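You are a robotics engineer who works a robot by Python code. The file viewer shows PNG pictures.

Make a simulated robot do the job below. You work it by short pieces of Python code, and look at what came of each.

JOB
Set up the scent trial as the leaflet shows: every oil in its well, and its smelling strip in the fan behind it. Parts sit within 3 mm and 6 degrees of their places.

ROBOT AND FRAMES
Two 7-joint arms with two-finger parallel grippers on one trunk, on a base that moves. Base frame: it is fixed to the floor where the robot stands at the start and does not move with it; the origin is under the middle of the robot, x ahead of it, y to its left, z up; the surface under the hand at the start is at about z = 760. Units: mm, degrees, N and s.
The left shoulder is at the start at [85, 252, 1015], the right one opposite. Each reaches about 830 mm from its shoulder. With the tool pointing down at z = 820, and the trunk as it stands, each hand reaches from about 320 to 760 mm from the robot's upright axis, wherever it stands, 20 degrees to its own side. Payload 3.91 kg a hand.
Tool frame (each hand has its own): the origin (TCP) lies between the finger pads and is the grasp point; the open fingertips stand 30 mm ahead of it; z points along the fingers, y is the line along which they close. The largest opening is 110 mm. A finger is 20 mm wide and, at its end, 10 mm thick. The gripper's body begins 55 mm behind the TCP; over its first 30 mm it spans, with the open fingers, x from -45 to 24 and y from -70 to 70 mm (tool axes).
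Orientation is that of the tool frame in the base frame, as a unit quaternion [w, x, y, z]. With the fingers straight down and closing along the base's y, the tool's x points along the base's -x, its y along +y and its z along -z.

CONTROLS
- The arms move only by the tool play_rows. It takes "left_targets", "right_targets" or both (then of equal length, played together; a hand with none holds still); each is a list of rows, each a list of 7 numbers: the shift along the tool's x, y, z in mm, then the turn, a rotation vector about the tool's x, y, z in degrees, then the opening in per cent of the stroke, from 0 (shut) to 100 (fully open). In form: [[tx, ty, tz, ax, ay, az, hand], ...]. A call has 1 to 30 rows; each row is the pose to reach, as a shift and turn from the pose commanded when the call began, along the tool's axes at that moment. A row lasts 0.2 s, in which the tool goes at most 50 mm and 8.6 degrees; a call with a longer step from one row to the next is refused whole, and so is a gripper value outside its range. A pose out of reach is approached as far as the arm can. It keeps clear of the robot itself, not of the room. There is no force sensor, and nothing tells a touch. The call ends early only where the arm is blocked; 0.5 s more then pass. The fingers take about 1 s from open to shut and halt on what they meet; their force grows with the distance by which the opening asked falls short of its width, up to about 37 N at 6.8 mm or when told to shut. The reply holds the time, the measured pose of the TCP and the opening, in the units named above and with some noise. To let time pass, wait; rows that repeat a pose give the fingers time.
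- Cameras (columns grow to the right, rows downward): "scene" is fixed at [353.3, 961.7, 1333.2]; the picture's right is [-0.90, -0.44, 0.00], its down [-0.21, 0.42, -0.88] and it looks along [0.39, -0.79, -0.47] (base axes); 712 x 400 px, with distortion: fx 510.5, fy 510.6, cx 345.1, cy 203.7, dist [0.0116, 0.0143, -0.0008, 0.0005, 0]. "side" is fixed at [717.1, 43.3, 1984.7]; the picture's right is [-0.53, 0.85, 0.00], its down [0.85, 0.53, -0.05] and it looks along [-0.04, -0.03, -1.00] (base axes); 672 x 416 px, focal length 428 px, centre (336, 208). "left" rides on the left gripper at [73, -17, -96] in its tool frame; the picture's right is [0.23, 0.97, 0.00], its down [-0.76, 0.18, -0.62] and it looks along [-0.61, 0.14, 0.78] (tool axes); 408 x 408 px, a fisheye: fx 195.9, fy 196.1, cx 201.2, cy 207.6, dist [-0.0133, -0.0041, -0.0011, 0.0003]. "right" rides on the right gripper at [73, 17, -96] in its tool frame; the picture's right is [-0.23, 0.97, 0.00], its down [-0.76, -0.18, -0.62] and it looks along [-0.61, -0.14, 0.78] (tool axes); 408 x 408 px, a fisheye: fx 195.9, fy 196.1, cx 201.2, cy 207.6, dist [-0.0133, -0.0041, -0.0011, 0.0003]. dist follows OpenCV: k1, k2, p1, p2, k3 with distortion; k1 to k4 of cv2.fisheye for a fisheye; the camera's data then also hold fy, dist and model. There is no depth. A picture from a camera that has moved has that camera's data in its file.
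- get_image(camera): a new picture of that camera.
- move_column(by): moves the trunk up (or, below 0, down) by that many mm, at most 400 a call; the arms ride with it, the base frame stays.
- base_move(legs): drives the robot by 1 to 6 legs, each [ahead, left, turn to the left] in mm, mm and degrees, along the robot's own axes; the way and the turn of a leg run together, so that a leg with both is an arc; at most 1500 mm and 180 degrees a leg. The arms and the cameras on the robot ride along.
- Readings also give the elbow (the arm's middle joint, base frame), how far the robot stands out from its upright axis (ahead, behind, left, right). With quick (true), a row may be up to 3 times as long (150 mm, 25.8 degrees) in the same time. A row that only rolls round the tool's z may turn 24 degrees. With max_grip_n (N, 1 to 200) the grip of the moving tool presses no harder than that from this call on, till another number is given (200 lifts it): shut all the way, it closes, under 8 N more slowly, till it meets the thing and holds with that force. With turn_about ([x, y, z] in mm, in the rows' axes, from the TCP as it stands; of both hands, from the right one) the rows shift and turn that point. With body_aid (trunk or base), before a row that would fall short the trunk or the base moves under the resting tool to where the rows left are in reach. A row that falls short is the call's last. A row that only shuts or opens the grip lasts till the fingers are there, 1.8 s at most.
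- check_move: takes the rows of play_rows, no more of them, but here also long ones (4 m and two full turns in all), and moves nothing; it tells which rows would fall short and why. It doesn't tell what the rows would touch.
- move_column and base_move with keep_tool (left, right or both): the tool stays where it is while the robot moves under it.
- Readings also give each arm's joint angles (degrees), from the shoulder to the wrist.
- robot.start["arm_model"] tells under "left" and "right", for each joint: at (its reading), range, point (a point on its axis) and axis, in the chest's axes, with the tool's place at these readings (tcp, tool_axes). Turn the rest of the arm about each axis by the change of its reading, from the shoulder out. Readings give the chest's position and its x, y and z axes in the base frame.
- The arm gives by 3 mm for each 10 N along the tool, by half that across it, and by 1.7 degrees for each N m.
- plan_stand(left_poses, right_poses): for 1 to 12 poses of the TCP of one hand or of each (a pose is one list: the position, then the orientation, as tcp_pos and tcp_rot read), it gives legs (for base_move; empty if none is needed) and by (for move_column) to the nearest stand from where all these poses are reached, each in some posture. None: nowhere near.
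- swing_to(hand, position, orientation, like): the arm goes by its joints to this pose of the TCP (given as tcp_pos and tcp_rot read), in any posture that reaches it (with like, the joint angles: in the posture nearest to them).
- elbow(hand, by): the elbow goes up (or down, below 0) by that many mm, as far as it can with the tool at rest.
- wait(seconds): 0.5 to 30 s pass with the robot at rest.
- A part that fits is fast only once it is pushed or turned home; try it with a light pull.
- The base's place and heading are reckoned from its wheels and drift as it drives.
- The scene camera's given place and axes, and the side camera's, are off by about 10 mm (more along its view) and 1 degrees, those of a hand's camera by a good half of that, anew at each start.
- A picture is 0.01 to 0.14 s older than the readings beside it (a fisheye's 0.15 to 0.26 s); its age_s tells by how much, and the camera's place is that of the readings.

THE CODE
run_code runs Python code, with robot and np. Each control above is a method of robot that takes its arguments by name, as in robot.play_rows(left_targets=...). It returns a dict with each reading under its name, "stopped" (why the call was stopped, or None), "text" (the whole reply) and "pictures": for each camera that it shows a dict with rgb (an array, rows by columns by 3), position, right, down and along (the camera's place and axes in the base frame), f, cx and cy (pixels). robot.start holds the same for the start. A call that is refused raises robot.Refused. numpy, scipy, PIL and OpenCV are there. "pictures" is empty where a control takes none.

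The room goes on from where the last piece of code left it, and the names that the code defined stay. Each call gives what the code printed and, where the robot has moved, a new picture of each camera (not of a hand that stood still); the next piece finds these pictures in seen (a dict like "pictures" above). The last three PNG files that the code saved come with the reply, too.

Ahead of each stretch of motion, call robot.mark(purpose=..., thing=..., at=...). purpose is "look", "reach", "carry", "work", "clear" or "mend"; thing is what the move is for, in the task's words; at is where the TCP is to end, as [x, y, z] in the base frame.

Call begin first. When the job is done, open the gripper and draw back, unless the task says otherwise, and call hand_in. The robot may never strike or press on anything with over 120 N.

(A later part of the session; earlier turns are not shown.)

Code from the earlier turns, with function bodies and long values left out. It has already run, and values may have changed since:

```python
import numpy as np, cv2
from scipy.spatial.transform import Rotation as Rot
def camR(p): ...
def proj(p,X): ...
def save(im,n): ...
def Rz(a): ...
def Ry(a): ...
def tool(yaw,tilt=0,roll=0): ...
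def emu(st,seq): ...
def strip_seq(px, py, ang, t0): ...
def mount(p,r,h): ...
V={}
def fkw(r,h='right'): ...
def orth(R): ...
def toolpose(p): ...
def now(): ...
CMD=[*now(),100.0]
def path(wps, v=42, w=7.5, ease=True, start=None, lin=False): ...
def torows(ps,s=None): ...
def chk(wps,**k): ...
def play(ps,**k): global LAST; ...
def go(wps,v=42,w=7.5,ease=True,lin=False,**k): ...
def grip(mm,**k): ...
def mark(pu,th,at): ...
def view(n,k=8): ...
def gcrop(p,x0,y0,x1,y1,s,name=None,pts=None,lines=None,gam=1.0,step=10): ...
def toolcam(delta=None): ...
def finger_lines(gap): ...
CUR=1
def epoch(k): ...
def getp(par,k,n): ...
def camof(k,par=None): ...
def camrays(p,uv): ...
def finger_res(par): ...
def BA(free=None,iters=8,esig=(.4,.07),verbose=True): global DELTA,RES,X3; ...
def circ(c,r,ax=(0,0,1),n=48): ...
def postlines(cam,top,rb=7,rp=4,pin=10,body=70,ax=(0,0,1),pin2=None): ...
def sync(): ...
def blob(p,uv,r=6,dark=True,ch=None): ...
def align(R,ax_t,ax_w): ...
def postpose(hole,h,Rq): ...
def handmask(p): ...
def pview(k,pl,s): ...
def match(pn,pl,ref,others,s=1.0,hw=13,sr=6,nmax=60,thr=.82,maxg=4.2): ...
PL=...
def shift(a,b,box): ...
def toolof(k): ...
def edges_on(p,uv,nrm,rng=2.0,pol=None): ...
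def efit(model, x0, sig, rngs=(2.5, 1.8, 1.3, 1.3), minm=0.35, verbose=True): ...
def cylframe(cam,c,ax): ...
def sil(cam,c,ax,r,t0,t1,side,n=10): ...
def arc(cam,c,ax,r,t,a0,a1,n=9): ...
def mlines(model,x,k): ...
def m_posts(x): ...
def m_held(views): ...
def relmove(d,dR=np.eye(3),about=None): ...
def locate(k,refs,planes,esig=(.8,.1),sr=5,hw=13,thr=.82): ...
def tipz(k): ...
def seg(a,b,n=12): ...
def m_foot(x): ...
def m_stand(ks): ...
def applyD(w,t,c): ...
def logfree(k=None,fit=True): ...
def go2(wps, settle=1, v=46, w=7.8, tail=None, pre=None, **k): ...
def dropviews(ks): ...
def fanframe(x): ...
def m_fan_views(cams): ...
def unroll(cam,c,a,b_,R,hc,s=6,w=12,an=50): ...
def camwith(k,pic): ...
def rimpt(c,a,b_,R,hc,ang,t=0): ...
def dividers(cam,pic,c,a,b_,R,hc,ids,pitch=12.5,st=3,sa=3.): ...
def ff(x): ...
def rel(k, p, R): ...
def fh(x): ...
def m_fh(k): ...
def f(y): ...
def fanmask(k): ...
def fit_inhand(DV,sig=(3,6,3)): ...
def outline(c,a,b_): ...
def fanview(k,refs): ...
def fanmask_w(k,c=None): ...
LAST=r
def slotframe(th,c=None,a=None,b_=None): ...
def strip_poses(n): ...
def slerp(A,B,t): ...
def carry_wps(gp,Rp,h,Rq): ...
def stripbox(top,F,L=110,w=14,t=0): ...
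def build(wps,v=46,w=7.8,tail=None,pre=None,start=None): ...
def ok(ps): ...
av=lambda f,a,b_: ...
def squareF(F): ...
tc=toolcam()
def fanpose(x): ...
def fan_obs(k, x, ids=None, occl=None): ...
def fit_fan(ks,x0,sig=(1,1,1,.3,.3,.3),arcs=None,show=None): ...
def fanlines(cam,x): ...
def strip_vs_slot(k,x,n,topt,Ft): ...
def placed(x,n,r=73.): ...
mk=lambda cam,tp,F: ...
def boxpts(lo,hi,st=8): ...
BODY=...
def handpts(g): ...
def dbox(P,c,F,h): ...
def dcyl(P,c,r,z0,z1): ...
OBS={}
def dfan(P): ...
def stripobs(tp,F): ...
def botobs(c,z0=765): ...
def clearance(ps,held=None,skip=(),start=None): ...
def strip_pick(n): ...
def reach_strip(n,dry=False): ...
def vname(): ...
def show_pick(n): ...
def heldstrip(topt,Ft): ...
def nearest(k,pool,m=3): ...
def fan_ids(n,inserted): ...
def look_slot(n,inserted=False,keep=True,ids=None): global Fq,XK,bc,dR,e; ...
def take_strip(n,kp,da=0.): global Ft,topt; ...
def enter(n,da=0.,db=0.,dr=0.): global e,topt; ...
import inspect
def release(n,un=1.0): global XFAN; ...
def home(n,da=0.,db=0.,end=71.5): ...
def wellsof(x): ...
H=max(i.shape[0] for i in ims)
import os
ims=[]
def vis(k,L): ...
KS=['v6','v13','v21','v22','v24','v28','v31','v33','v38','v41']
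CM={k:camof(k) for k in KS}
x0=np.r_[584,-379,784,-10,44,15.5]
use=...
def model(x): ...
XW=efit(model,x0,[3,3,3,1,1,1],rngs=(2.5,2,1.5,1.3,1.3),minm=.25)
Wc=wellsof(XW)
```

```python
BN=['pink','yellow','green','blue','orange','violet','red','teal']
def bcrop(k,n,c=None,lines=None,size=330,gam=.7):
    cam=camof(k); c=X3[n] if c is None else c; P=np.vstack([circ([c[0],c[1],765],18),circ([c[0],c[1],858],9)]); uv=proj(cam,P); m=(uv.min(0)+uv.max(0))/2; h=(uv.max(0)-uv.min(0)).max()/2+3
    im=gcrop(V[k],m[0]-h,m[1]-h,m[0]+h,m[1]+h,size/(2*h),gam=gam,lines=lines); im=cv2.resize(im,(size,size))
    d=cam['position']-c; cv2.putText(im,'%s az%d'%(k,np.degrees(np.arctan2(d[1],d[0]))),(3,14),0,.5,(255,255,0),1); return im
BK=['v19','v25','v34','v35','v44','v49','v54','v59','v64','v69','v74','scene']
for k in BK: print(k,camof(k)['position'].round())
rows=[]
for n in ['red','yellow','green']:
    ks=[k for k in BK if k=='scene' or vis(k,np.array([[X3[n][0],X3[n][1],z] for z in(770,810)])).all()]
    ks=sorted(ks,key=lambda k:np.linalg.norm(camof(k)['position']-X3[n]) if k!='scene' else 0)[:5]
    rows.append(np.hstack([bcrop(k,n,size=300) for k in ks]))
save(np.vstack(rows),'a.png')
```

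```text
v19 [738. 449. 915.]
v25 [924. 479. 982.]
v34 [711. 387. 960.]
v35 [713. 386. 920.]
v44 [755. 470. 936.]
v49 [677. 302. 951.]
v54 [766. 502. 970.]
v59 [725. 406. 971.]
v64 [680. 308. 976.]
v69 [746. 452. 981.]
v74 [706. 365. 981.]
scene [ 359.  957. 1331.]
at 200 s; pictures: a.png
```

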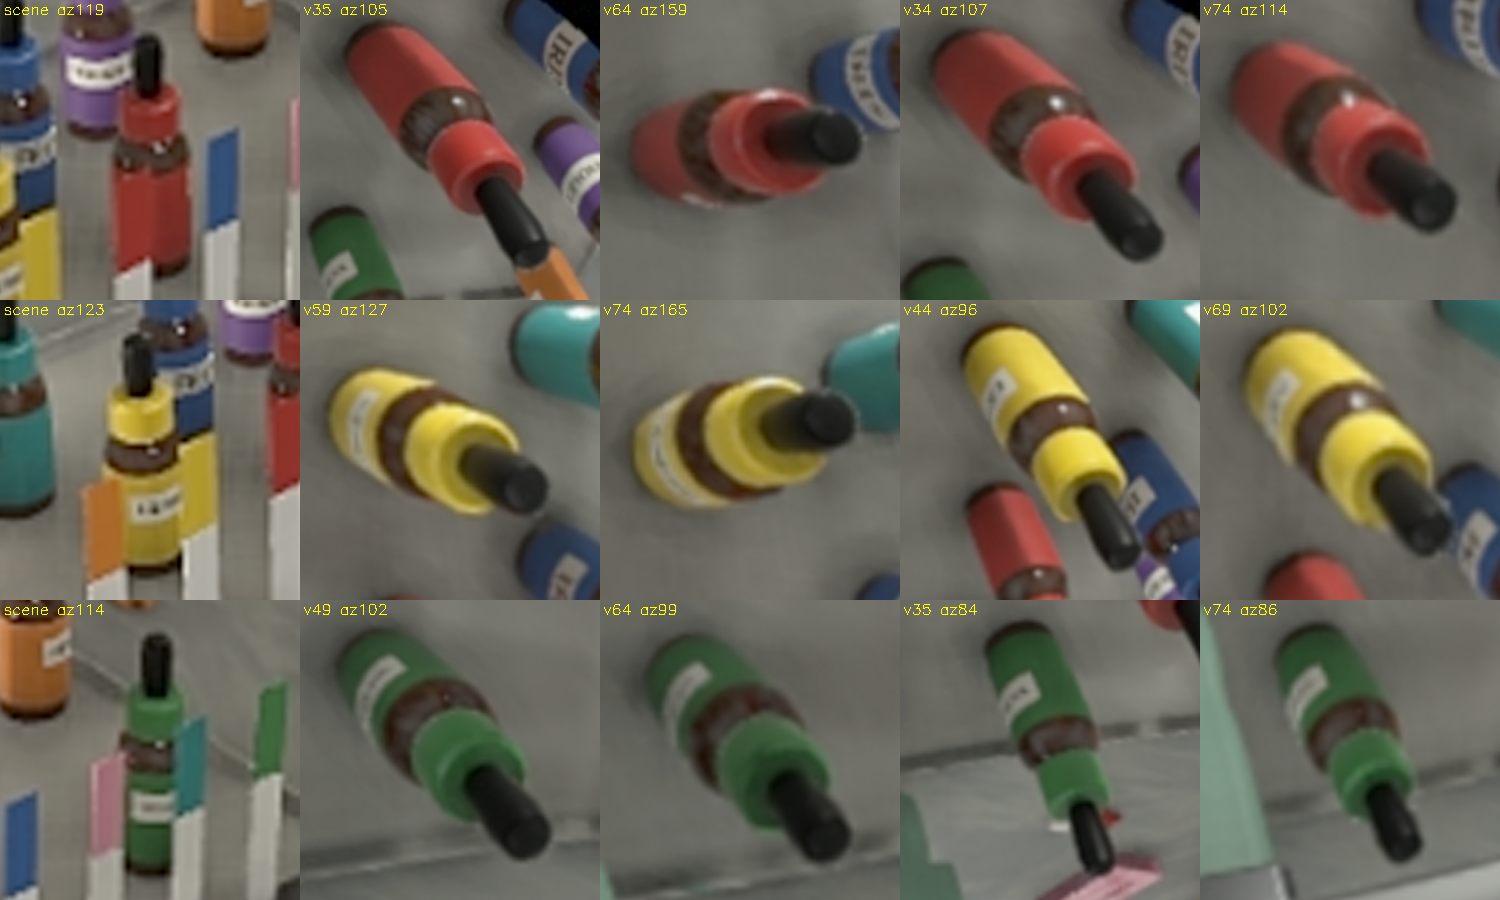

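```python
print(PL)
def silv(cam,c,r,z0,z1,n=10,ax=np.array([0,0,1.])):
    # two silhouette lines of a cylinder whose axis passes c (xyz at z=0 of axis coordinate)
    c=np.array(c,float); d=cam['position']-c; d=d-ax*(d@ax); D=np.linalg.norm(d); d/=D; t=np.cross(ax,d); s=r/D; out=[]
    for sg in(1,-1):
        o=r*(s*d+sg*np.sqrt(1-s*s)*t); out.append(c+o+np.linspace(z0,z1,n)[:,None]*ax)
    return out
def arcv(cam,c,r,z,near=True,half=70,n=16,ax=np.array([0,0,1.])):
    c=np.array(c,float); d=cam['position']-c; d=d-ax*(d@ax); d/=np.linalg.norm(d); t=np.cross(ax,d); a=np.radians(np.linspace(-half,half,n)); sg=1 if near else -1
    return c+z*ax+r*(sg*np.cos(a)[:,None]*d+np.sin(a)[:,None]*t)
# G: body r, sleeve z0, sleeve z1, collar r, collar z0, collar z1, bulb r, top z  (heights over the bottle's foot)
G=np.array([14,3.5,45,10.5,56,69,4.7,91.])
def botlines(cam,c,G,ax=np.array([0,0,1.])):
    L=silv(cam,c,G[0],G[1]+1,G[2]-1,12,ax)+silv(cam,c,G[3],G[4]+1,G[5]-1,6,ax)+silv(cam,c,G[6],G[5]+9,G[7]-4,5,ax)
    return L+[arcv(cam,c,G[0],G[1],ax=ax),arcv(cam,c,G[0],G[2],ax=ax),arcv(cam,c,G[3],G[4],ax=ax,half=60),arcv(cam,c,G[0]-.5,0,ax=ax,half=50)]
BP={n:np.array([X3[n][0],X3[n][1],765.]) for n in BN}
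ims=[bcrop(k,n,size=480,lines=[proj(camof(k),L) for L in botlines(camof(k),BP[n],G)]) for k,n in[('v35','red'),('v44','yellow'),('v35','green'),('v19','pink'),('v44','teal'),('v59','teal')]]
save(np.vstack([np.hstack(ims[:3]),np.hstack(ims[3:])]),'a.png')
```

```text
{'slab': (array([ 720.64715715, -196.21537454,  770.        ]), array([-0.16676875, -0.98599604,  0.        ]), array([-0.98599604,  0.16676875, -0.        ]), 410, 220), 'leaf': (array([ 904.36859304, -124.66968382, 1096.00372362]), array([-0.16184728, -0.98681582,  0.        ]), array([-0.49340791,  0.08092364, -0.8660254 ]), 430, 300), 'tabR': (array([ 674.49342294, -589.01918412,  765.        ]), array([-0.16676875, -0.98599604,  0.        ]), array([-0.98599604,  0.16676875, -0.        ]), 330, 290), 'card': (array([1000., 1200.,  763.]), [0, -1, 0], [-1, 0, 0], 620, 520), 'tabM': (array([950., 150., 764.]), [0, -1, 0], [-1, 0, 0], 370, 470), 'rack': (array([ 720.64715715, -196.21537454,  782.        ]), array([-0.16676875, -0.98599604,  0.        ]), array([-0.98599604,  0.16676875, -0.        ]), 410, 220), 'tray': (array([1040.,  700.,  764.]), [0, -1, 0], [-1, 0, 0], 600, 480)}
at 200 s; pictures: a.png
```

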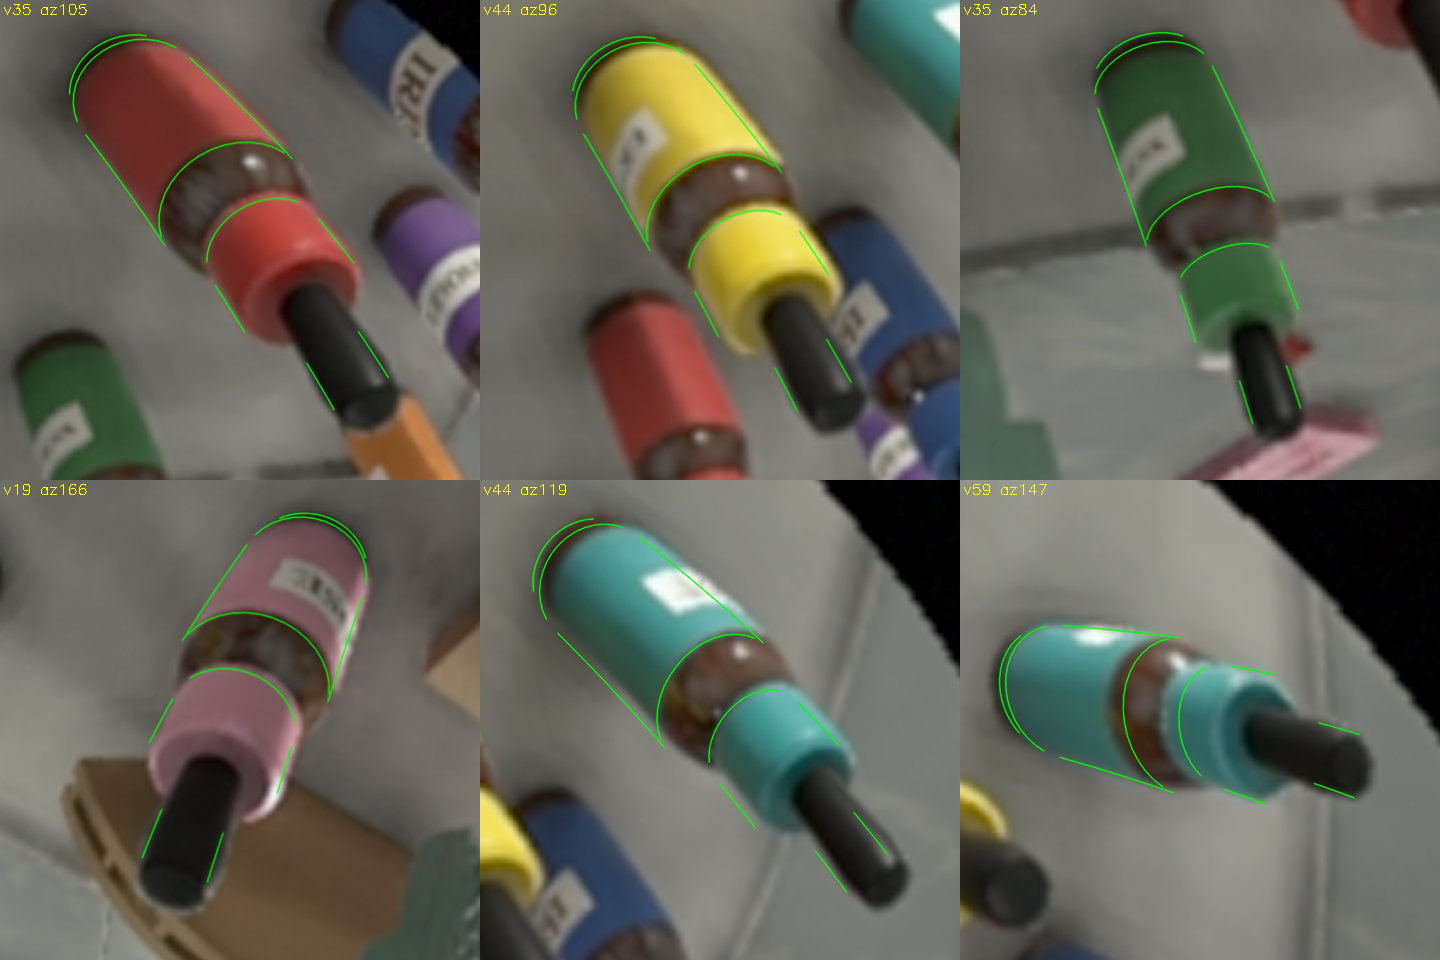

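```python
BK=['v19','v34','v35','v44','v49','v54','v59','v64','v69','v74']; CM={k:camof(k) for k in BK}
def pert(cam,d):
    q=dict(cam); q['position']=cam['position']+d[:3]; M=camR(cam)@Rot.from_rotvec(np.radians(d[3:6])).as_matrix().T; q['right'],q['down'],q['along']=M; return q
def occl(cam,L,others):
    t=np.linspace(0.02,.6,60)[:,None,None]; P=(L[None]+(cam['position']-L)[None]*t).reshape(-1,3); m=np.ones(len(L),bool)
    for c in others: m&=(botobs(c,c[2])(P).reshape(60,-1).min(0)>1.5)
    return m
items=[]
for k in BK:
    for n in BN:
        if np.linalg.norm(CM[k]['position']-BP[n]-[0,0,45])>290: continue
        for j,L in enumerate(botlines(CM[k],BP[n],G)):
            if vis(k,L).all() and occl(CM[k],L,[BP[o] for o in BN if o!=n]).all(): items.append((k,n,j))
print(len(items),{n:sum(i[1]==n for i in items) for n in BN})
def model(x):
    g=x[16:24]; out=[]; cams={k:pert(CM[k],x[25+6*i:31+6*i]) for i,k in enumerate(BK)}; cache={}
    for k,n,j in items:
        if (k,n) not in cache: i=BN.index(n); cache[k,n]=botlines(cams[k],[x[2*i],x[2*i+1],x[24]],g)
        out.append((k,cams[k],cache[k,n][j]))
    return out
x0=np.r_[np.array([BP[n][:2] for n in BN]).ravel(),G,765,np.zeros(6*len(BK))]
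sig=np.r_[[3]*16,[1,2,2,1,2,.01,1,.01],1,np.tile([.7,.7,.7,.1,.1,.1],len(BK))]
import time; t0=time.time()
XB=efit(model,x0,sig,rngs=(3,2,1.3),verbose=False); print(time.time()-t0)
G=XB[16:24]; print(G.round(2),XB[24].round(2)); print(XB[25:].reshape(-1,6).round(1))
for i,n in enumerate(BN): BP[n]=np.array([XB[2*i],XB[2*i+1],XB[24]]); print(n,BP[n].round(1))
CB={k:pert(CM[k],XB[25+6*i:31+6*i]) for i,k in enumerate(BK)}
```

```text
390 {'pink': 33, 'yellow': 52, 'green': 67, 'blue': 37, 'orange': 34, 'violet': 49, 'red': 70, 'teal': 48}
179.90373635292053
[13.56  0.74 44.06 10.43 54.71 69.    5.08 91.  ] 764.81
[[ 2.2 -0.3  2.8 -0.1  1.5  0.5]
 [-0.7  0.2 -0.6 -0.2 -0.   0.1]
 [-0.8 -0.2 -1.1 -0.3  0.   0.1]
 [-0.2  0.2 -1.  -0.1  0.  -0.1]
 [-0.2  0.4 -0.4 -0.5  0.   0.1]
 [ 1.5 -1.9  2.3  0.6  0.2 -0.1]
 [ 0.2  0.9  4.7  0.  -0.   0.1]
 [-0.4  1.3 -1.7 -0.5  0.   0. ]
 [ 1.2 -0.5  0.7  0.2  0.3 -0.3]
 [-0.5 -0.5  0.2 -0.3  0.1 -0. ]]
pink [816.3 431.7 764.8]
yellow [769.5 348.9 764.8]
green [695.4 217.8 764.8]
blue [800.  280.1 764.8]
orange [781.9 144.4 764.8]
violet [800.8 218.7 764.8]
red [741.  285.9 764.8]
teal [830.  341.6 764.8]
at 200 s; pictures: none, as the robot has not moved
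```

```python
def unwrap(k,cam,c,az0=0,az1=360,z0=8,z1=44,r=13.6,s=3,F=np.eye(3),others=()):
    az=np.radians(np.arange(az0,az1,1/ (s/2))); z=np.arange(z1,z0,-.25/ (s/3*1.5))
    N=np.stack([np.cos(az),np.sin(az),0*az],1)@F.T; P=c+N[None]*r+z[:,None,None]*F[:,2]
    uv=proj(cam,P); im=cv2.remap(V[k]['f32'].astype(np.float32),uv[...,0].astype(np.float32),uv[...,1].astype(np.float32),cv2.INTER_CUBIC)
    d=cam['position']-P; d-=F[:,2]*(d@F[:,2])[...,None]; cs=(d*N[None]).sum(-1)/np.linalg.norm(d,axis=-1)
    im[cs<.15]=0; return np.clip(im,0,255),cs
def azgrid(im,az0,az1,s=3):
    im=(255*(im/255)**.7).astype(np.uint8).copy()
    for a in range(int(np.ceil(az0/30))*30,int(az1),30):
        u=int((a-az0)*s/2); cv2.line(im,(u,im.shape[0]-8),(u,im.shape[0]),(0,255,0),1); cv2.putText(im,str(a),(u-12,im.shape[0]-10),0,.35,(0,255,0),1)
    return im
CB['scene']=camof('scene')
sel={'pink':['v19','v54','scene'],'yellow':['v74','v59','v35'],'green':['v49','v35','scene'],'blue':['v64','v35','v49'],'orange':['v49','v64','scene'],'violet':['v49','v64','v35'],'red':['v49','v64','v35'],'teal':['v44','v54','v69']}
rows=[]
for n in BN:
    r_=[]
    for k in sel[n]:
        im,_=unwrap(k,CB[k],BP[n],0,300,z0=14,z1=40); im=azgrid(im,0,300); cv2.putText(im,n+' '+k,(3,12),0,.45,(255,255,0),1); r_.append(im)
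    rows.append(np.hstack(r_))
save(np.vstack(rows),'a.png'); print(np.vstack(rows).shape)
```

```text
(1248, 1350, 3)
at 200 s; pictures: a.png
```

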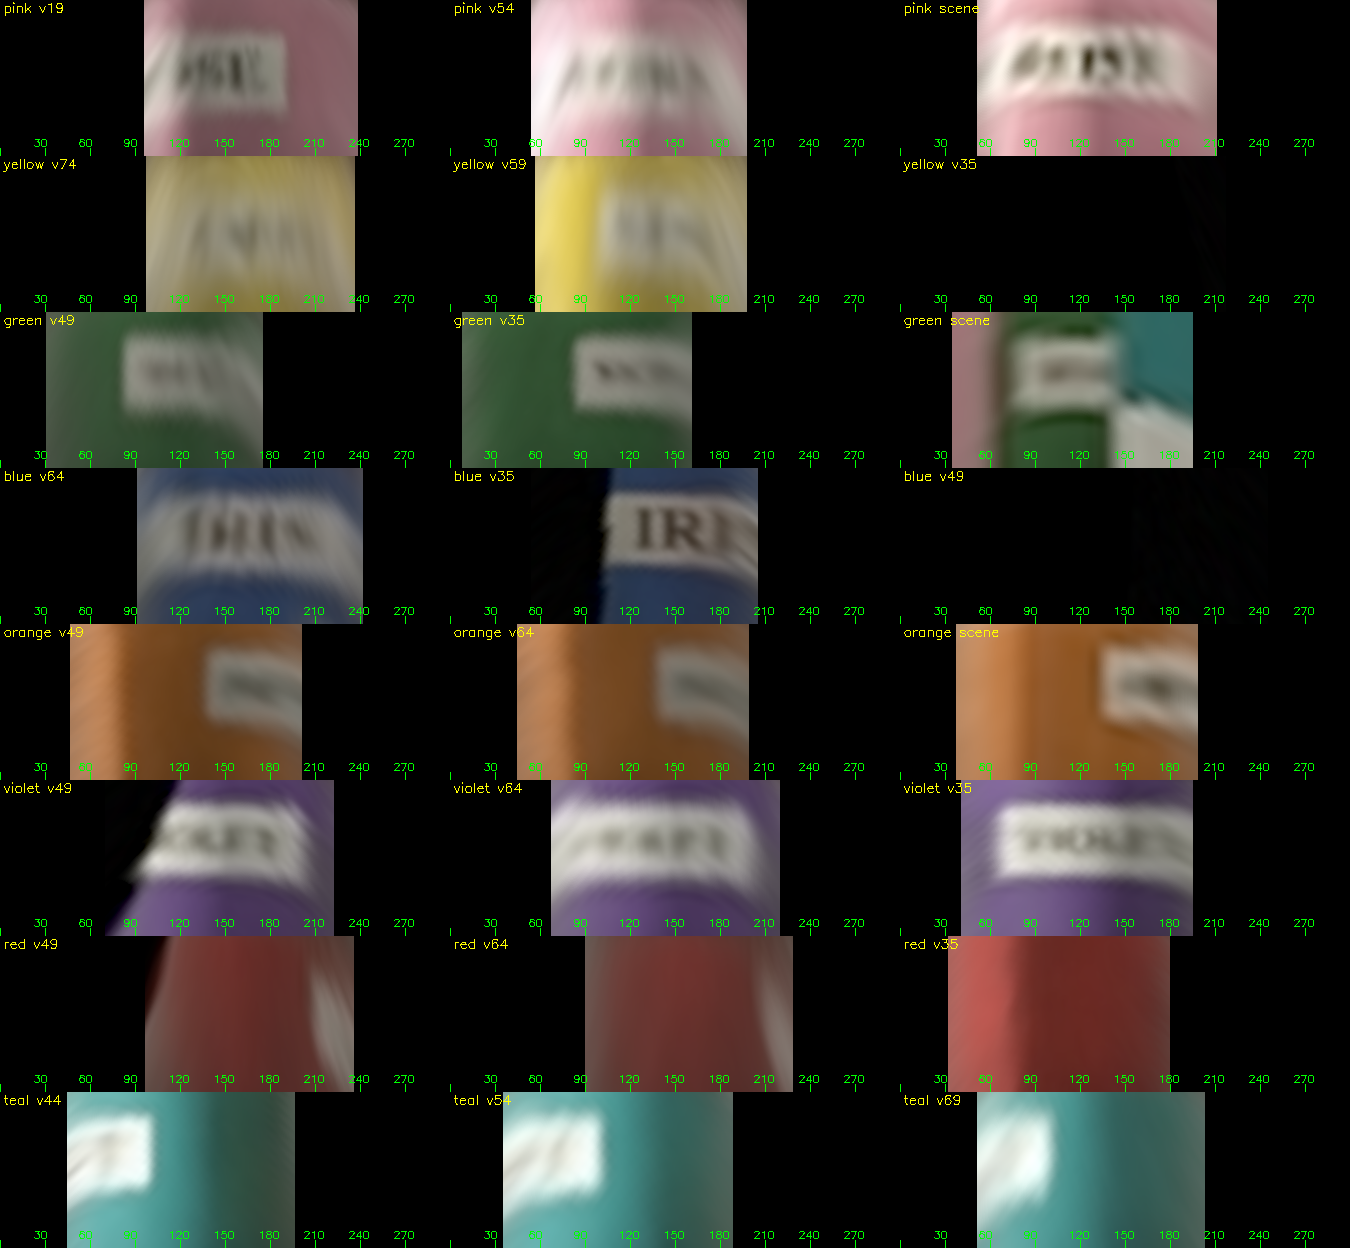

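```python
am=robot.start['arm_model']['right']; print(am)
print(LAST['text'])
print(BODY.min(0),BODY.max(0),len(BODY))
for z in range(-260,-50,15):
    m=(BODY[:,2]>=z)&(BODY[:,2]<z+15)
    if m.any(): print(z,BODY[m].min(0)[:2].round(),BODY[m].max(0)[:2].round())
print(list(OBS))
```

```text
{'at': [143.83, 16.64, -70.8, 84.81, -72.47, 115.16, -104.79], 'range': [[-66.0, 170.0], [-23.0, 147.0], [-147.0, 147.0], [2.0, 144.0], [-164.0, 164.0], [-115.0, 115.0], [-172.0, 172.0]], 'point': [[20.0, -182.0, 0.0], [20.0, -252.0, 0.0], [76.5, -280.6, 77.2], [205.0, -320.2, 269.8], [216.9, -245.2, 339.0], [205.5, -62.4, 439.5], [237.1, -62.4, 394.4]], 'axis': [[0.0, -1.0, 0.0], [0.8072, 0.0, -0.5902], [0.5655, -0.2864, 0.7734], [-0.8179, -0.3151, 0.4813], [-0.0542, 0.8752, 0.4808], [-0.7925, 0.2552, -0.5539], [0.5729, 0.0, -0.8197]], 'slides': [False, False, False, False, False, False, False], 'tcp': [314.4, -62.4, 283.7], 'tool_axes': [[-0.8197, -0.0001, -0.5729], [-0.0001, 1.0, -0.0001], [0.5729, 0.0, -0.8197]]}
t: 200.0
left_tcp_pos: [417.1, 618.7, 1199.3]
left_tcp_rot: [0.001, -0.195, 0.981, 0.0]
left_finger_gap: 110.1
left_joint angles: [15.2, 132.5, 30.6, 119.7, 135.3, -83.5, 42.0]
left_elbow: [123.2, 703.3, 1403.7]
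right_tcp_pos: [674.0, -241.3, 1006.5]
right_tcp_rot: [0.187, 0.732, 0.617, -0.219]
right_finger_gap: 20.0
right_joint angles: [96.2, 101.0, -77.0, 120.9, -110.5, 111.6, -40.9]
right_elbow: [444.6, -324.7, 1186.6]
right joints allow a turn about the tool's z of: [210.0, -130.0]
trunk travel left (down, up): [-435.0, 79.0]
robot x, y, heading: [205.1, 206.1, 22.4]
stands out: [408.0, 280.0, 567.0, 648.0]
chest position: [236.3, 222.7, 1180.2]
chest axes: [[0.8506, 0.3494, -0.393], [-0.38, 0.925, 0.0], [0.3635, 0.1493, 0.9196]]
[ -52.  -70. -240.] [ 94.  70. -55.] 918
-245 [-52. -52.] [52. 52.]
-230 [-52. -52.] [52. 52.]
-215 [-52. -52.] [52. 52.]
-200 [-52. -52.] [52. 52.]
-170 [-52. -52.] [52. 52.]
-155 [-52. -52.] [52. 52.]
-140 [-50. -42.] [42. 42.]
-125 [-50. -70.] [94. 70.]
-110 [-50. -70.] [94. 70.]
-95 [-50. -70.] [94. 70.]
-80 [-50. -70.] [94. 70.]
-65 [-24. -70.] [24. 70.]
['leaflet', 'riser', 'shelf', 'table', 'fan', 'b_pink', 'b_yellow', 'b_green', 'b_blue', 'b_orange', 'b_violet', 'b_red', 'b_teal', 's_teal', 's_red', 's_violet', 's_orange', 's_blue', 's_green', 's_yellow', 's_pink']
at 200 s; pictures: none, as the robot has not moved
```

```python
WELL={n:np.array([*wellsof(XW)[i][:2],771.5]) for i,n in enumerate(BN)}
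LAB={'pink':120,'yellow':170,'green':153,'blue':167,'orange':207,'violet':135,'red':278,'teal':30}
def bpose(foot,yaw,tilt,hc=62.,zc=23.):
    R=tool(yaw,tilt); return np.array(foot,float)+[0,0,hc]-R[:,2]*zc,R
def statclear(p,R,g,names):
    H=handpts(g)@R.T+p; return min(OBS[k](H).min() for k in names)
FANO=['fan']+['s_'+n for n in BN]
Q0=np.array(am['at']); AP=np.array(am['point']); AX=np.array(am['axis']); AX/=np.linalg.norm(AX,axis=1,keepdims=True); QR=np.array(am['range'])
def fk(q,chest):
    R=np.eye(3); t=np.zeros(3); el=None
    for i in range(7):
        Ri=Rot.from_rotvec(AX[i]*np.radians(q[i]-Q0[i])).as_matrix(); 
        if i==3: el=R@AP[3]+t
        t=t+R@(AP[i]-Ri@AP[i]); R=R@Ri
    C=np.array(chest[1]).T; return chest[0]+C@(R@np.array(am['tcp'])+t),C@R@np.array(am['tool_axes']).T,chest[0]+C@el
CH=(np.array(LAST['chest position']),np.array(LAST['chest axes']))
p_,R_,e_=fk(LAST['right_joint angles'],CH); print(p_.round(1),e_.round(1),np.degrees(Rot.from_matrix(R_@CMD[1].T).magnitude()))
for n in BN:
    print(n)
    for tilt in(10,15,20,25):
        print('  t',tilt,[int(statclear(*bpose(WELL[n],y,tilt),32,FANO)) for y in range(-70,51,10)])
```

```text
[ 674.3 -241.5 1005.7] [ 446.3 -322.7 1189. ] 0.06868480036821319
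pink
  t 10 [33, 33, 35, 37, 37, 35, 33, 32, 28, 19, 11, 4, 0]
  t 15 [40, 41, 44, 46, 46, 44, 42, 40, 34, 24, 16, 9, 3]
  t 20 [48, 50, 53, 55, 56, 54, 51, 49, 41, 30, 20, 13, 7]
  t 25 [57, 60, 63, 65, 66, 64, 61, 58, 48, 36, 25, 17, 10]
yellow
  t 10 [13, 21, 26, 25, 26, 28, 30, 27, 22, 15, 9, 1, 0]
  t 15 [23, 31, 33, 33, 35, 37, 40, 37, 29, 19, 14, 6, 0]
  t 20 [33, 40, 41, 42, 44, 47, 44, 40, 35, 24, 16, 10, 3]
  t 25 [42, 46, 48, 51, 52, 48, 44, 40, 38, 30, 20, 14, 7]
green
  t 10 [0, 3, 12, 23, 25, 27, 30, 27, 21, 11, 2, 0, 0]
  t 15 [2, 10, 21, 32, 35, 37, 39, 37, 28, 17, 8, 0, 0]
  t 20 [7, 18, 29, 33, 37, 41, 43, 39, 35, 23, 13, 4, 0]
  t 25 [14, 26, 29, 33, 37, 41, 43, 39, 35, 30, 19, 9, 0]
blue
  t 10 [0, 1, 9, 18, 26, 27, 29, 27, 22, 11, 2, 0, 0]
  t 15 [0, 7, 14, 24, 35, 37, 39, 36, 29, 18, 8, 0, 0]
  t 20 [3, 11, 20, 30, 35, 39, 43, 39, 35, 24, 13, 4, 0]
  t 25 [7, 15, 25, 32, 35, 39, 43, 39, 35, 30, 19, 9, 0]
orange
  t 10 [0, 0, 2, 11, 22, 27, 30, 27, 26, 17, 8, 1, 0]
  t 15 [0, 0, 8, 18, 29, 37, 39, 37, 34, 23, 13, 6, 0]
  t 20 [0, 4, 13, 24, 35, 39, 43, 39, 35, 29, 19, 10, 3]
  t 25 [0, 9, 19, 30, 35, 39, 43, 39, 35, 32, 24, 14, 6]
violet
  t 10 [0, 0, 2, 11, 22, 28, 30, 27, 26, 22, 11, 2, 0]
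  t 15 [0, 0, 8, 18, 28, 37, 40, 37, 35, 31, 19, 9, 1]
  t 20 [0, 4, 13, 24, 35, 39, 43, 41, 38, 34, 28, 16, 6]
  t 25 [0, 9, 19, 30, 35, 39, 43, 41, 38, 33, 30, 24, 13]
red
  t 10 [0, 1, 9, 16, 23, 26, 29, 27, 25, 24, 25, 19, 12]
  t 15 [0, 6, 14, 20, 29, 36, 39, 36, 34, 33, 32, 30, 22]
  t 20 [2, 11, 17, 25, 36, 42, 45, 46, 43, 41, 40, 39, 32]
  t 25 [7, 15, 21, 31, 39, 41, 45, 49, 53, 50, 47, 45, 41]
teal
  t 10 [0, 4, 10, 18, 27, 31, 32, 34, 36, 36, 33, 31, 32]
  t 15 [2, 8, 15, 23, 34, 39, 41, 43, 45, 45, 43, 40, 39]
  t 20 [6, 12, 20, 29, 41, 48, 50, 53, 55, 54, 52, 49, 47]
  t 25 [10, 16, 24, 35, 47, 57, 60, 63, 65, 64, 62, 59, 56]
at 200 s; pictures: none, as the robot has not moved
```

```python
def rotv(a,th):
    K=np.array([[0,-a[2],a[1]],[a[2],0,-a[0]],[-a[1],a[0],0]]); return np.eye(3)+np.sin(th)*K+(1-np.cos(th))*K@K
TCP0=np.array(am['tcp']); TA0=np.array(am['tool_axes']).T
def fkj(q,chest):
    R=np.eye(3); t=np.zeros(3); A=[];P=[]
    for i in range(7):
        A.append(R@AX[i]); P.append(R@AP[i]+t); Ri=rotv(AX[i],np.radians(q[i]-Q0[i])); t=t+R@(AP[i]-Ri@AP[i]); R=R@Ri
    C=np.array(chest[1]).T; p=R@TCP0+t; A=np.array(A); P=np.array(P)
    return chest[0]+C@p,C@R@TA0,np.vstack([C@np.cross(A,p-P).T,200*C@A.T])*np.pi/180,chest[0]+C@P[3]
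def ik(p,R,chest,q,q3=None,it=40):
    q=np.array(q,float)
    if q3 is not None: q[2]=q3
    for _ in range(it):
        p_,R_,J,el=fkj(q,chest); e=np.r_[p-p_,200*Rot.from_matrix(R@R_.T).as_rotvec()]
        if np.linalg.norm(e)<.3: break
        if q3 is not None: J=J.copy(); J[:,2]=0
        d=J.T@np.linalg.solve(J@J.T+.02*np.eye(6),e); q+=d*min(1,20/np.abs(d).max()); q[3]=max(q[3],.5)
    return q,np.linalg.norm(e),el
def best(p,R,chest,qs):
    out=[]
    for q3 in range(-130,-39,10):
        q,e,el=ik(p,R,chest,qs,q3)
        if e<1: out.append((np.minimum(q-QR[:,0],QR[:,1]-q).min(),q,el))
    return max(out,key=lambda x:x[0]) if out else (-99,np.zeros(7),np.zeros(3))
CHS={160:CH}
# chest at the first trunk height, from the earlier readings
print([ (k,v) for k,v in robot.start.items() if 'chest' in k])
for n in ['pink','blue','violet','red','teal']:
    for tilt in(5,15):
        s=''
        for y in(-50,-40,-25,-10,10):
            m,q,el=best(*bpose(WELL[n],y,tilt),CH,[105,110,-90,90,-85,80,-150]); s+=' | %d: %d q7 %d q2 %d q3 %d'%(y,m,q[6],q[1],q[2])
        print(n,tilt,s)
```

```text
[('chest position', [69.4, 0.8, 1026.5]), ('chest axes', [[0.82, 0.0, -0.5723], [0.0, 1.0, 0.0], [0.5723, 0.0, 0.82]])]
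pink 5  | -50: 19 q7 -81 q2 120 q3 -60 | -40: 19 q7 -90 q2 121 q3 -60 | -25: 19 q7 -114 q2 115 q3 -80 | -10: 19 q7 -135 q2 116 q3 -100 | 10: 20 q7 -151 q2 124 q3 -60
pink 15  | -50: 12 q7 -24 q2 129 q3 -50 | -40: 12 q7 -75 q2 116 q3 -80 | -25: 13 q7 -76 q2 120 q3 -70 | -10: 14 q7 -121 q2 119 q3 -100 | 10: 16 q7 -132 q2 120 q3 -80
blue 5  | -50: 26 q7 -124 q2 120 q3 -90 | -40: 26 q7 -136 q2 120 q3 -90 | -25: 21 q7 -150 q2 121 q3 -100 | -10: 4 q7 -167 q2 126 q3 -110 | 10: -17 q7 -189 q2 126 q3 -110
blue 15  | -50: 25 q7 -92 q2 121 q3 -90 | -40: 24 q7 -103 q2 122 q3 -90 | -25: 24 q7 -128 q2 122 q3 -90 | -10: 8 q7 -163 q2 128 q3 -110 | 10: -23 q7 -195 q2 128 q3 -110
violet 5  | -50: 22 q7 -142 q2 124 q3 -110 | -40: 18 q7 -153 q2 124 q3 -110 | -25: 1 q7 -170 q2 124 q3 -110 | -10: -15 q7 -187 q2 123 q3 -110 | 10: -38 q7 -210 q2 123 q3 -110
violet 15  | -50: 25 q7 -131 q2 121 q3 -100 | -40: 20 q7 -143 q2 126 q3 -110 | -25: 3 q7 -168 q2 125 q3 -110 | -10: -24 q7 -196 q2 124 q3 -110 | 10: -60 q7 -232 q2 122 q3 -110
red 5  | -50: 17 q7 -154 q2 120 q3 -110 | -40: 5 q7 -166 q2 120 q3 -110 | -25: -12 q7 -184 q2 119 q3 -110 | -10: -30 q7 -202 q2 119 q3 -110 | 10: -54 q7 -226 q2 118 q3 -110
red 15  | -50: 23 q7 -143 q2 123 q3 -110 | -40: 11 q7 -160 q2 122 q3 -110 | -25: -20 q7 -192 q2 121 q3 -110 | -10: -53 q7 -225 q2 119 q3 -110 | 10: -88 q7 -260 q2 116 q3 -110
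teal 5  | -50: 8 q7 -163 q2 128 q3 -110 | -40: -2 q7 -174 q2 128 q3 -110 | -25: -34 q7 -206 q2 112 q3 -110 | -10: -53 q7 -225 q2 111 q3 -110 | 10: -77 q7 -249 q2 110 q3 -110
teal 15  | -50: 4 q7 -167 q2 117 q3 -110 | -40: -19 q7 -191 q2 116 q3 -110 | -25: -55 q7 -227 q2 114 q3 -110 | -10: -82 q7 -254 q2 112 q3 -110 | 10: -78 q7 -250 q2 117 q3 -120
at 200 s; pictures: none, as the robot has not moved
```

```python
def chestat(h):
    f=h/160; pit=34.9+(23.1-34.9)*f; pos=np.array([205.1,206.1,0])+Rz(22.4)@np.array([69.4+(33.5-69.4)*f,2,1026.5+155.5*f]); return pos,(Rz(22.4)@Ry(pit)).T
print(np.round(chestat(160)[1],3).tolist(),chestat(160)[0].round())
PLAN={'pink':(15,15),'yellow':(-5,15),'green':(-15,15),'blue':(-25,15),'orange':(-35,18),'violet':(-42,20),'red':(-48,20),'teal':(40,8)}
def row(m,q): return '%3d %s'%(m,np.round(q).astype(int).tolist())
for h in(160,110,60):
    ch=chestat(h); print('h',h)
    for n,(yq,t) in PLAN.items():
        yp=yq-(170-LAB[n]); m1,q1,_=best(*bpose(BP[n],yp,t),ch,[95,15,-85,80,-105,80,np.clip(-100-yp,-170,170)]); m2,q2,_=best(*bpose(WELL[n],yq,t),ch,[105,110,-90,90,-85,80,-150 if n!='teal' else 100])
        print(' ',n.ljust(7),yp,row(m1,q1),'|',yq,row(m2,q2))
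    for yp,yq,t in[(35,-45,18),(10,-45,18)]:
        m1,q1,_=best(*bpose([771,510,765],yp,t,8,25),ch,[95,5,-85,60,-105,80,-130]); m2,q2,_=best(*bpose([523,-368,771],yq,t,8,25),ch,[105,110,-90,90,-85,80,-150]); print('  dish',yp,row(m1,q1),'|',yq,row(m2,q2))
```

```text
[[0.85, 0.351, -0.392], [-0.381, 0.925, 0.0], [0.363, 0.15, 0.92]] [ 235.  221. 1182.]
h 160
  pink    -35 -99 [0, 0, 0, 0, 0, 0, 0] | 15  17 [43, 120, -80, 126, -116, 16, -141]
  yellow  -5  38 [103, 16, -100, 79, -113, 77, -84] | -5  20 [37, 122, -80, 124, -130, 12, -108]
  green   -32  33 [109, 33, -110, 110, -113, 81, -43] | -15  24 [50, 123, -90, 119, -111, 15, -124]
  blue    -28  37 [110, 22, -110, 80, -104, 74, -66] | -25  24 [44, 123, -90, 113, -100, 10, -126]
  orange  2  35 [93, 52, -90, 109, -125, 76, -97] | -35  24 [35, 122, -90, 109, -131, 3, -83]
  violet  -77  29 [109, 22, -110, 74, -97, 86, -26] | -42  26 [27, 120, -90, 103, -86, -5, -120]
  red     60  28 [109, 37, -110, 103, -111, 52, -143] | -48  23 [76, 123, -110, 94, -86, 23, -136]
  teal    -100  24 [100, 1, -90, 34, -100, 86, -24] | 40  42 [8, 105, -90, 58, 29, 53, 53]
  dish 35   9 [92, -14, -90, 30, -116, 61, -142] | -45  27 [-13, 119, -70, 116, -47, -29, -144]
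  dish 10 -99 [0, 0, 0, 0, 0, 0, 0] | -45  27 [-13, 119, -70, 116, -47, -29, -144]
h 110
  pink    -35  14 [107, -9, -90, 35, -111, 87, -77] | 15   9 [51, 129, -80, 130, -94, 18, -162]
  yellow  -5  37 [120, 16, -110, 85, -101, 73, -80] | -5  16 [68, 130, -90, 128, -100, 28, -146]
  green   -32  28 [120, 35, -110, 115, -106, 83, -42] | -15  15 [61, 131, -90, 123, -93, 21, -144]
  blue    -28  37 [120, 24, -110, 87, -100, 77, -64] | -25  15 [52, 131, -90, 117, -78, 15, -148]
  orange  2  29 [95, 54, -80, 115, -123, 85, -99] | -35  14 [77, 133, -100, 112, -93, 30, -138]
  violet  -77  27 [125, 23, -120, 81, -87, 83, -24] | -42  16 [66, 130, -100, 106, -82, 19, -139]
  red     60  29 [119, 39, -110, 108, -107, 55, -142] | -48  11 [55, 127, -100, 97, -52, 14, -160]
  teal    -100  28 [116, 6, -110, 47, -79, 83, -18] | 40  36 [-3, 110, -90, 62, 44, 60, 45]
  dish 35  15 [101, -7, -90, 47, -116, 68, -134] | -45  21 [-1, 126, -80, 121, -57, -28, -136]
  dish 10   9 [101, -14, -90, 37, -120, 73, -111] | -45  21 [-1, 126, -80, 121, -57, -28, -136]
h 60
  pink    -35  18 [116, -4, -90, 46, -108, 92, -72] | 15  -2 [97, 135, -90, 133, -90, 52, -175]
  yellow  -5  37 [130, 18, -110, 90, -96, 75, -79] | -5   9 [92, 138, -90, 130, -92, 48, -158]
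  green   -32  24 [131, 35, -110, 120, -99, 85, -41] | -15   7 [83, 139, -90, 125, -87, 40, -155]
  blue    -28  34 [130, 25, -110, 91, -96, 80, -63] | -25   7 [70, 139, -90, 119, -76, 30, -156]
  orange  2  25 [105, 56, -80, 119, -116, 89, -98] | -35 -31 [42, 138, -90, 114, -11, 9, -203]
  violet  -77  27 [135, 24, -120, 86, -83, 86, -23] | -42 -97 [15, 135, -90, 108, 72, 25, -269]
  red     60  30 [130, 41, -110, 113, -101, 58, -142] | -48 -91 [-4, 131, -90, 99, 81, 40, -263]
  teal    -100  29 [126, 9, -110, 55, -76, 85, -14] | 40  23 [96, 124, -100, 63, -54, 69, 93]
  dish 35  19 [109, -3, -90, 56, -113, 73, -129] | -45  14 [16, 133, -90, 124, -68, -22, -131]
  dish 10  13 [109, -9, -90, 49, -117, 79, -106] | -45  14 [16, 133, -90, 124, -68, -22, -131]
at 200 s; pictures: none, as the robot has not moved
```

```python
G=np.array([13.65,2.5,44.4,10.43,55,69,5.0,91.])
for n in BN: OBS['b_'+n]=botobs(BP[n])
OBS['rack']=lambda P:dbox(P,np.r_[XW[:2],778.5],Rz(XW[3]),[23,180,7.5]) if 'dbox' in globals() else None
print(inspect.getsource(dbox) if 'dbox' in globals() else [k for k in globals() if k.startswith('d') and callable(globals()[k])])
def yrot(y0,t0,y1,t1,f): return tool(y0+(y1-y0)*f,t0+(t1-t0)*f)
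def yawtilt(R):
    # yaw of the closing axis and tilt about it
    y=np.degrees(np.arctan2(-R[0,1],R[1,1])); z=Rz(-y)@R[:,2]; return y,np.degrees(np.arctan2(z[0],-z[2]))
print(yawtilt(CMD[1]),yawtilt(tool(-40,20)))
def heldbot(ft,Ft_):
    P=np.vstack([circ([0,0,z],r,n=13) for z,r in[(0,14),(12,14),(25,14),(38,14),(50,14),(62,10.5),(90,5)]]); return (ft+P@Ft_.T,21.)
```

```text
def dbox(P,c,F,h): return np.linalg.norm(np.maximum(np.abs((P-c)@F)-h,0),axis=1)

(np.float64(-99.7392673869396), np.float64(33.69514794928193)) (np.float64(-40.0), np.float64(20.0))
at 200 s; pictures: none, as the robot has not moved
```

```python
OBS['rack']=lambda P:dbox(P,np.r_[XW[:2],778.5],Rz(XW[3]),[23,180,7.5])
Z=np.array([0,0,1.])
def plan_reach_b(n,y0=None,mid=None):
    yq,t=PLAN[n]; yp=yq-(170-LAB[n]); gp,Rp=bpose(BP[n],yp,t); p=CMD[0]; ya,ta=yawtilt(CMD[1])
    if y0 is not None: ya=y0
    top=gp+Z*44; w=[]
    for f,q in (mid or []): w.append((np.array(q,float),yrot(ya,ta,yp,t,f),None if f<.5 else 34))
    w.append((top,Rp,34)); ps=build(w,tail=(gp,Rp,34,15)); return ps,gp
def plan_carry_b(n,p,R,ft,Ft_,mid,yq=None,hover=10,yp=None):
    # ft, Ft_: the bottle's foot and axes (x = label) in the tool frame
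    Fq_=Rz(170); Rq=Fq_@Ft_.T; h=WELL[n]+Z*(14.5+hover)-Rq@ft; y1,t1=yawtilt(Rq); y0,t0=yawtilt(R)
    if yp is not None: y0=yp
    y1=y1+360*np.round(((PLAN[n][0] if yq is None else yq)-y1)/360)
    pre=path([(p+Z*10,R),(p+Z*32,R)],v=18,ease=False,start=[p,R,0])
    w=[(np.array(q,float),yrot(y0,t0,y1,t1,f)) for f,q in mid]+[(h+Z*22,Rq)]
    return build(w,pre=pre,tail=(h,Rq,None,11)),h,Rq
def nominal(n):
    yq,t=PLAN[n]; yp=yq-(170-LAB[n]); gp,Rp=bpose(BP[n],yp,t); return gp,Rp,Rp.T@(BP[n]-gp),Rp.T@Rz(LAB[n])
n='violet'
ps,gp=plan_reach_b(n,mid=[(.4,[720,-80,985]),(.8,[780,130,935])]); print(len(ps),gp.round(),ok(ps),clearance(ps))
gp,Rp,ft,Fb=nominal(n)
ps2,h,Rq=plan_carry_b(n,gp,Rp,ft,Fb,[(0.05,gp+[-8,-12,100]),(.35,[690,20,940]),(.7,[600,-200,915]),(.95,[565,-370,905])])
print(len(ps2),h.round(),ok(ps[1::2]+[ps[-1]]+ps2[1::2]+[ps2[-1],(h-Z*25,Rq,0)]),clearance(ps2,heldbot(ft,Fb),skip=('b_'+n,),start=[gp,Rp,0]))
```

```text
15 [799. 226. 848.] every row is in reach {'b_violet': 2.6, 's_pink': 28.6, 'b_blue': 31.2, 'b_orange': 34.0, 'b_yellow': 34.8}
23 [ 567. -438.  880.] every row is in reach {'held/b_orange': 6.3, 'held/rack': 10.0, 's_orange': 28.0, 's_blue': 28.9, 'fan': 30.2}
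at 200 s; pictures: scene, side
```

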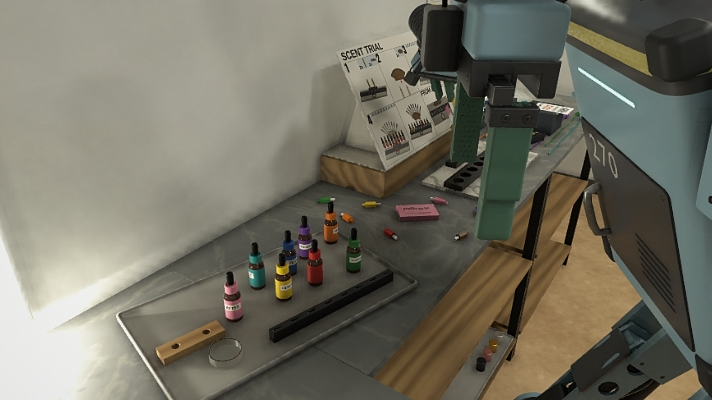

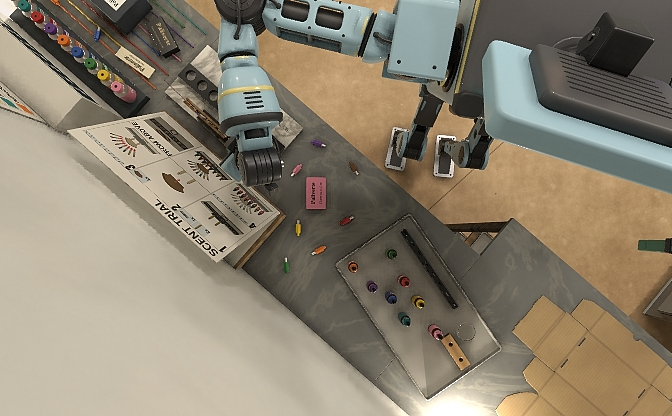

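```python
def bpose(foot,yaw,tilt,hc=62.,zc=24.5):
    R=tool(yaw,tilt); return np.array(foot,float)+[0,0,hc]-R[:,2]*zc,R
def seevis(P,gap,others=()):
    # P in the tool frame: not hidden by a finger, inside the picture
    c=tc['position']; t=np.linspace(.01,.75,70)[:,None,None]; Q=(P[None]+(c-P)[None]*t); y=np.abs(Q[...,1])-gap/2
    hid=((np.abs(Q[...,0])<11.5)&(y>-1)&(Q[...,2]<31.5)&(y<np.where(Q[...,2]>12,11.5,18.5))).any(0)
    uv=proj(tc,P); return ~hid&(np.hypot(uv[:,0]-201,uv[:,1]-207)<198)&(uv[:,1]<236)
def bframe(x,F0): return Rot.from_rotvec(np.radians(x[3:6])).as_matrix()@F0
def blines(cam,ft,F):
    ax=F[:,2]
    L=silv(cam,ft,G[0],G[1]+1,G[2]-1,16,ax)+silv(cam,ft,G[3],G[4]+1,G[5]-1,8,ax)+silv(cam,ft,G[6],G[5]+6,G[7]-4,10,ax)
    return L+[arcv(cam,ft,G[0],G[1],ax=ax,half=65),arcv(cam,ft,G[0],G[2],ax=ax,half=65),arcv(cam,ft,G[3],G[4],ax=ax,half=55)]
def fit_bottle(k,ft,F0,sig=(2,2,1,.5,.5),use=None):
    # all in the tool frame; shifts and tilts are along the bottle's own axes
    gap=V[k]['gap']; L0=blines(tc,ft,F0); M=[seevis(L,gap) for L in L0]
    if use is not None: M=[m&(j in use) for j,m in enumerate(M)]
    def pose(x): return ft+F0@x[:3],F0@Rot.from_rotvec(np.radians([x[3],x[4],0])).as_matrix()
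    def pose2(x):
        f,F=pose(x); return f+F0[:,2]*40-F[:,2]*40,F
    def model(x): return [(k,tc,L[m]) for L,m in zip(blines(tc,*pose2(x)),M) if m.sum()>=3]
    x=efit(model,np.zeros(5),sig,rngs=(3,2.2,1.5,1.3)); f,F=pose2(x); return f,F,[proj(tc,it[2]) for it in model(x)]
def label_im(k,ft,F):
    im,cs=unwrap(k,tc,ft,-150,150,z0=14,z1=40,F=F,s=5); return azgrid(im,-150,150,5),im,cs
def show_b(k,ft,F,lines,extra=[],name='a.png',pad=12):
    uv=proj(tc,np.vstack([ft+circ([0,0,0],20)@F.T,ft+circ([0,0,91],8)@F.T])); u0,v0=uv.min(0)-pad; u1,v1=uv.max(0)+pad/2; s=min(740/(v1-v0),620/(u1-u0))
    a=np.hstack([gcrop(V[k],u0,v0,u1,v1,s,gam=.7),gcrop(V[k],u0,v0,u1,v1,s,gam=.7,lines=[(l,(255,0,0)) for l in lines]+extra)]); b=label_im(k,ft,F)[0]; w=max(a.shape[1],b.shape[1])
    save(np.vstack([np.pad(i,((0,2),(0,w-i.shape[1]),(0,0))) for i in(a,b)]),name)
def look_pick(n):
    global ftT,FbT
    k=vname(); view(k); logfree(); pt,Rt=toolof(k); f0=Rt.T@(BP[n]-pt); F0=Rt.T@Rz(LAB[n])
    ftT,FbT,L=fit_bottle(k,f0,F0,(2.5,2.5,1.5,.25,.25)); gp,Rp,fn,Fn=nominal(n)
    c=ftT+FbT[:,2]*62; print(k,'collar centre in tool',c.round(2)); show_b(k,ftT,FbT,L); return k
n='violet'
ps,gp=plan_reach_b(n,mid=[(.4,[720,-80,985]),(.8,[780,130,935])]); t_=ok(ps); print(t_,clearance(ps))
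if 'every' in t_:
    mark('reach','violet oil bottle',gp); play(ps+[ps[-1]]); kp=look_pick(n)
```

```text
every row is in reach {'b_violet': 3.7, 's_pink': 28.6, 'b_blue': 31.3, 'b_orange': 34.6, 'b_yellow': 36.1}
t 203.4 tcp [798.4 226.5 850.2] err [-0.56 -0.28  0.37] rot [-0.18 -0.02 -0.13] gap 34.1 q [102.2, 23.5, -99.2, 73.9, -105.4, 92.4, -27.5] chest [235.1, 222.0, 1183.0]
chain fix [-0.01  0.01  0.01] [-0.2 -0.1  0. ] left [-0.4 -0.2  0.4]
fit [-0.69  1.3  -0.89 -0.31 -0.33] sd [0.39 0.35 0.56 0.3  0.33] rms px 0.48
v80 collar centre in tool [-0.71 -0.13 26.13]
at 203 s; pictures: scene, right, side, a.png
```

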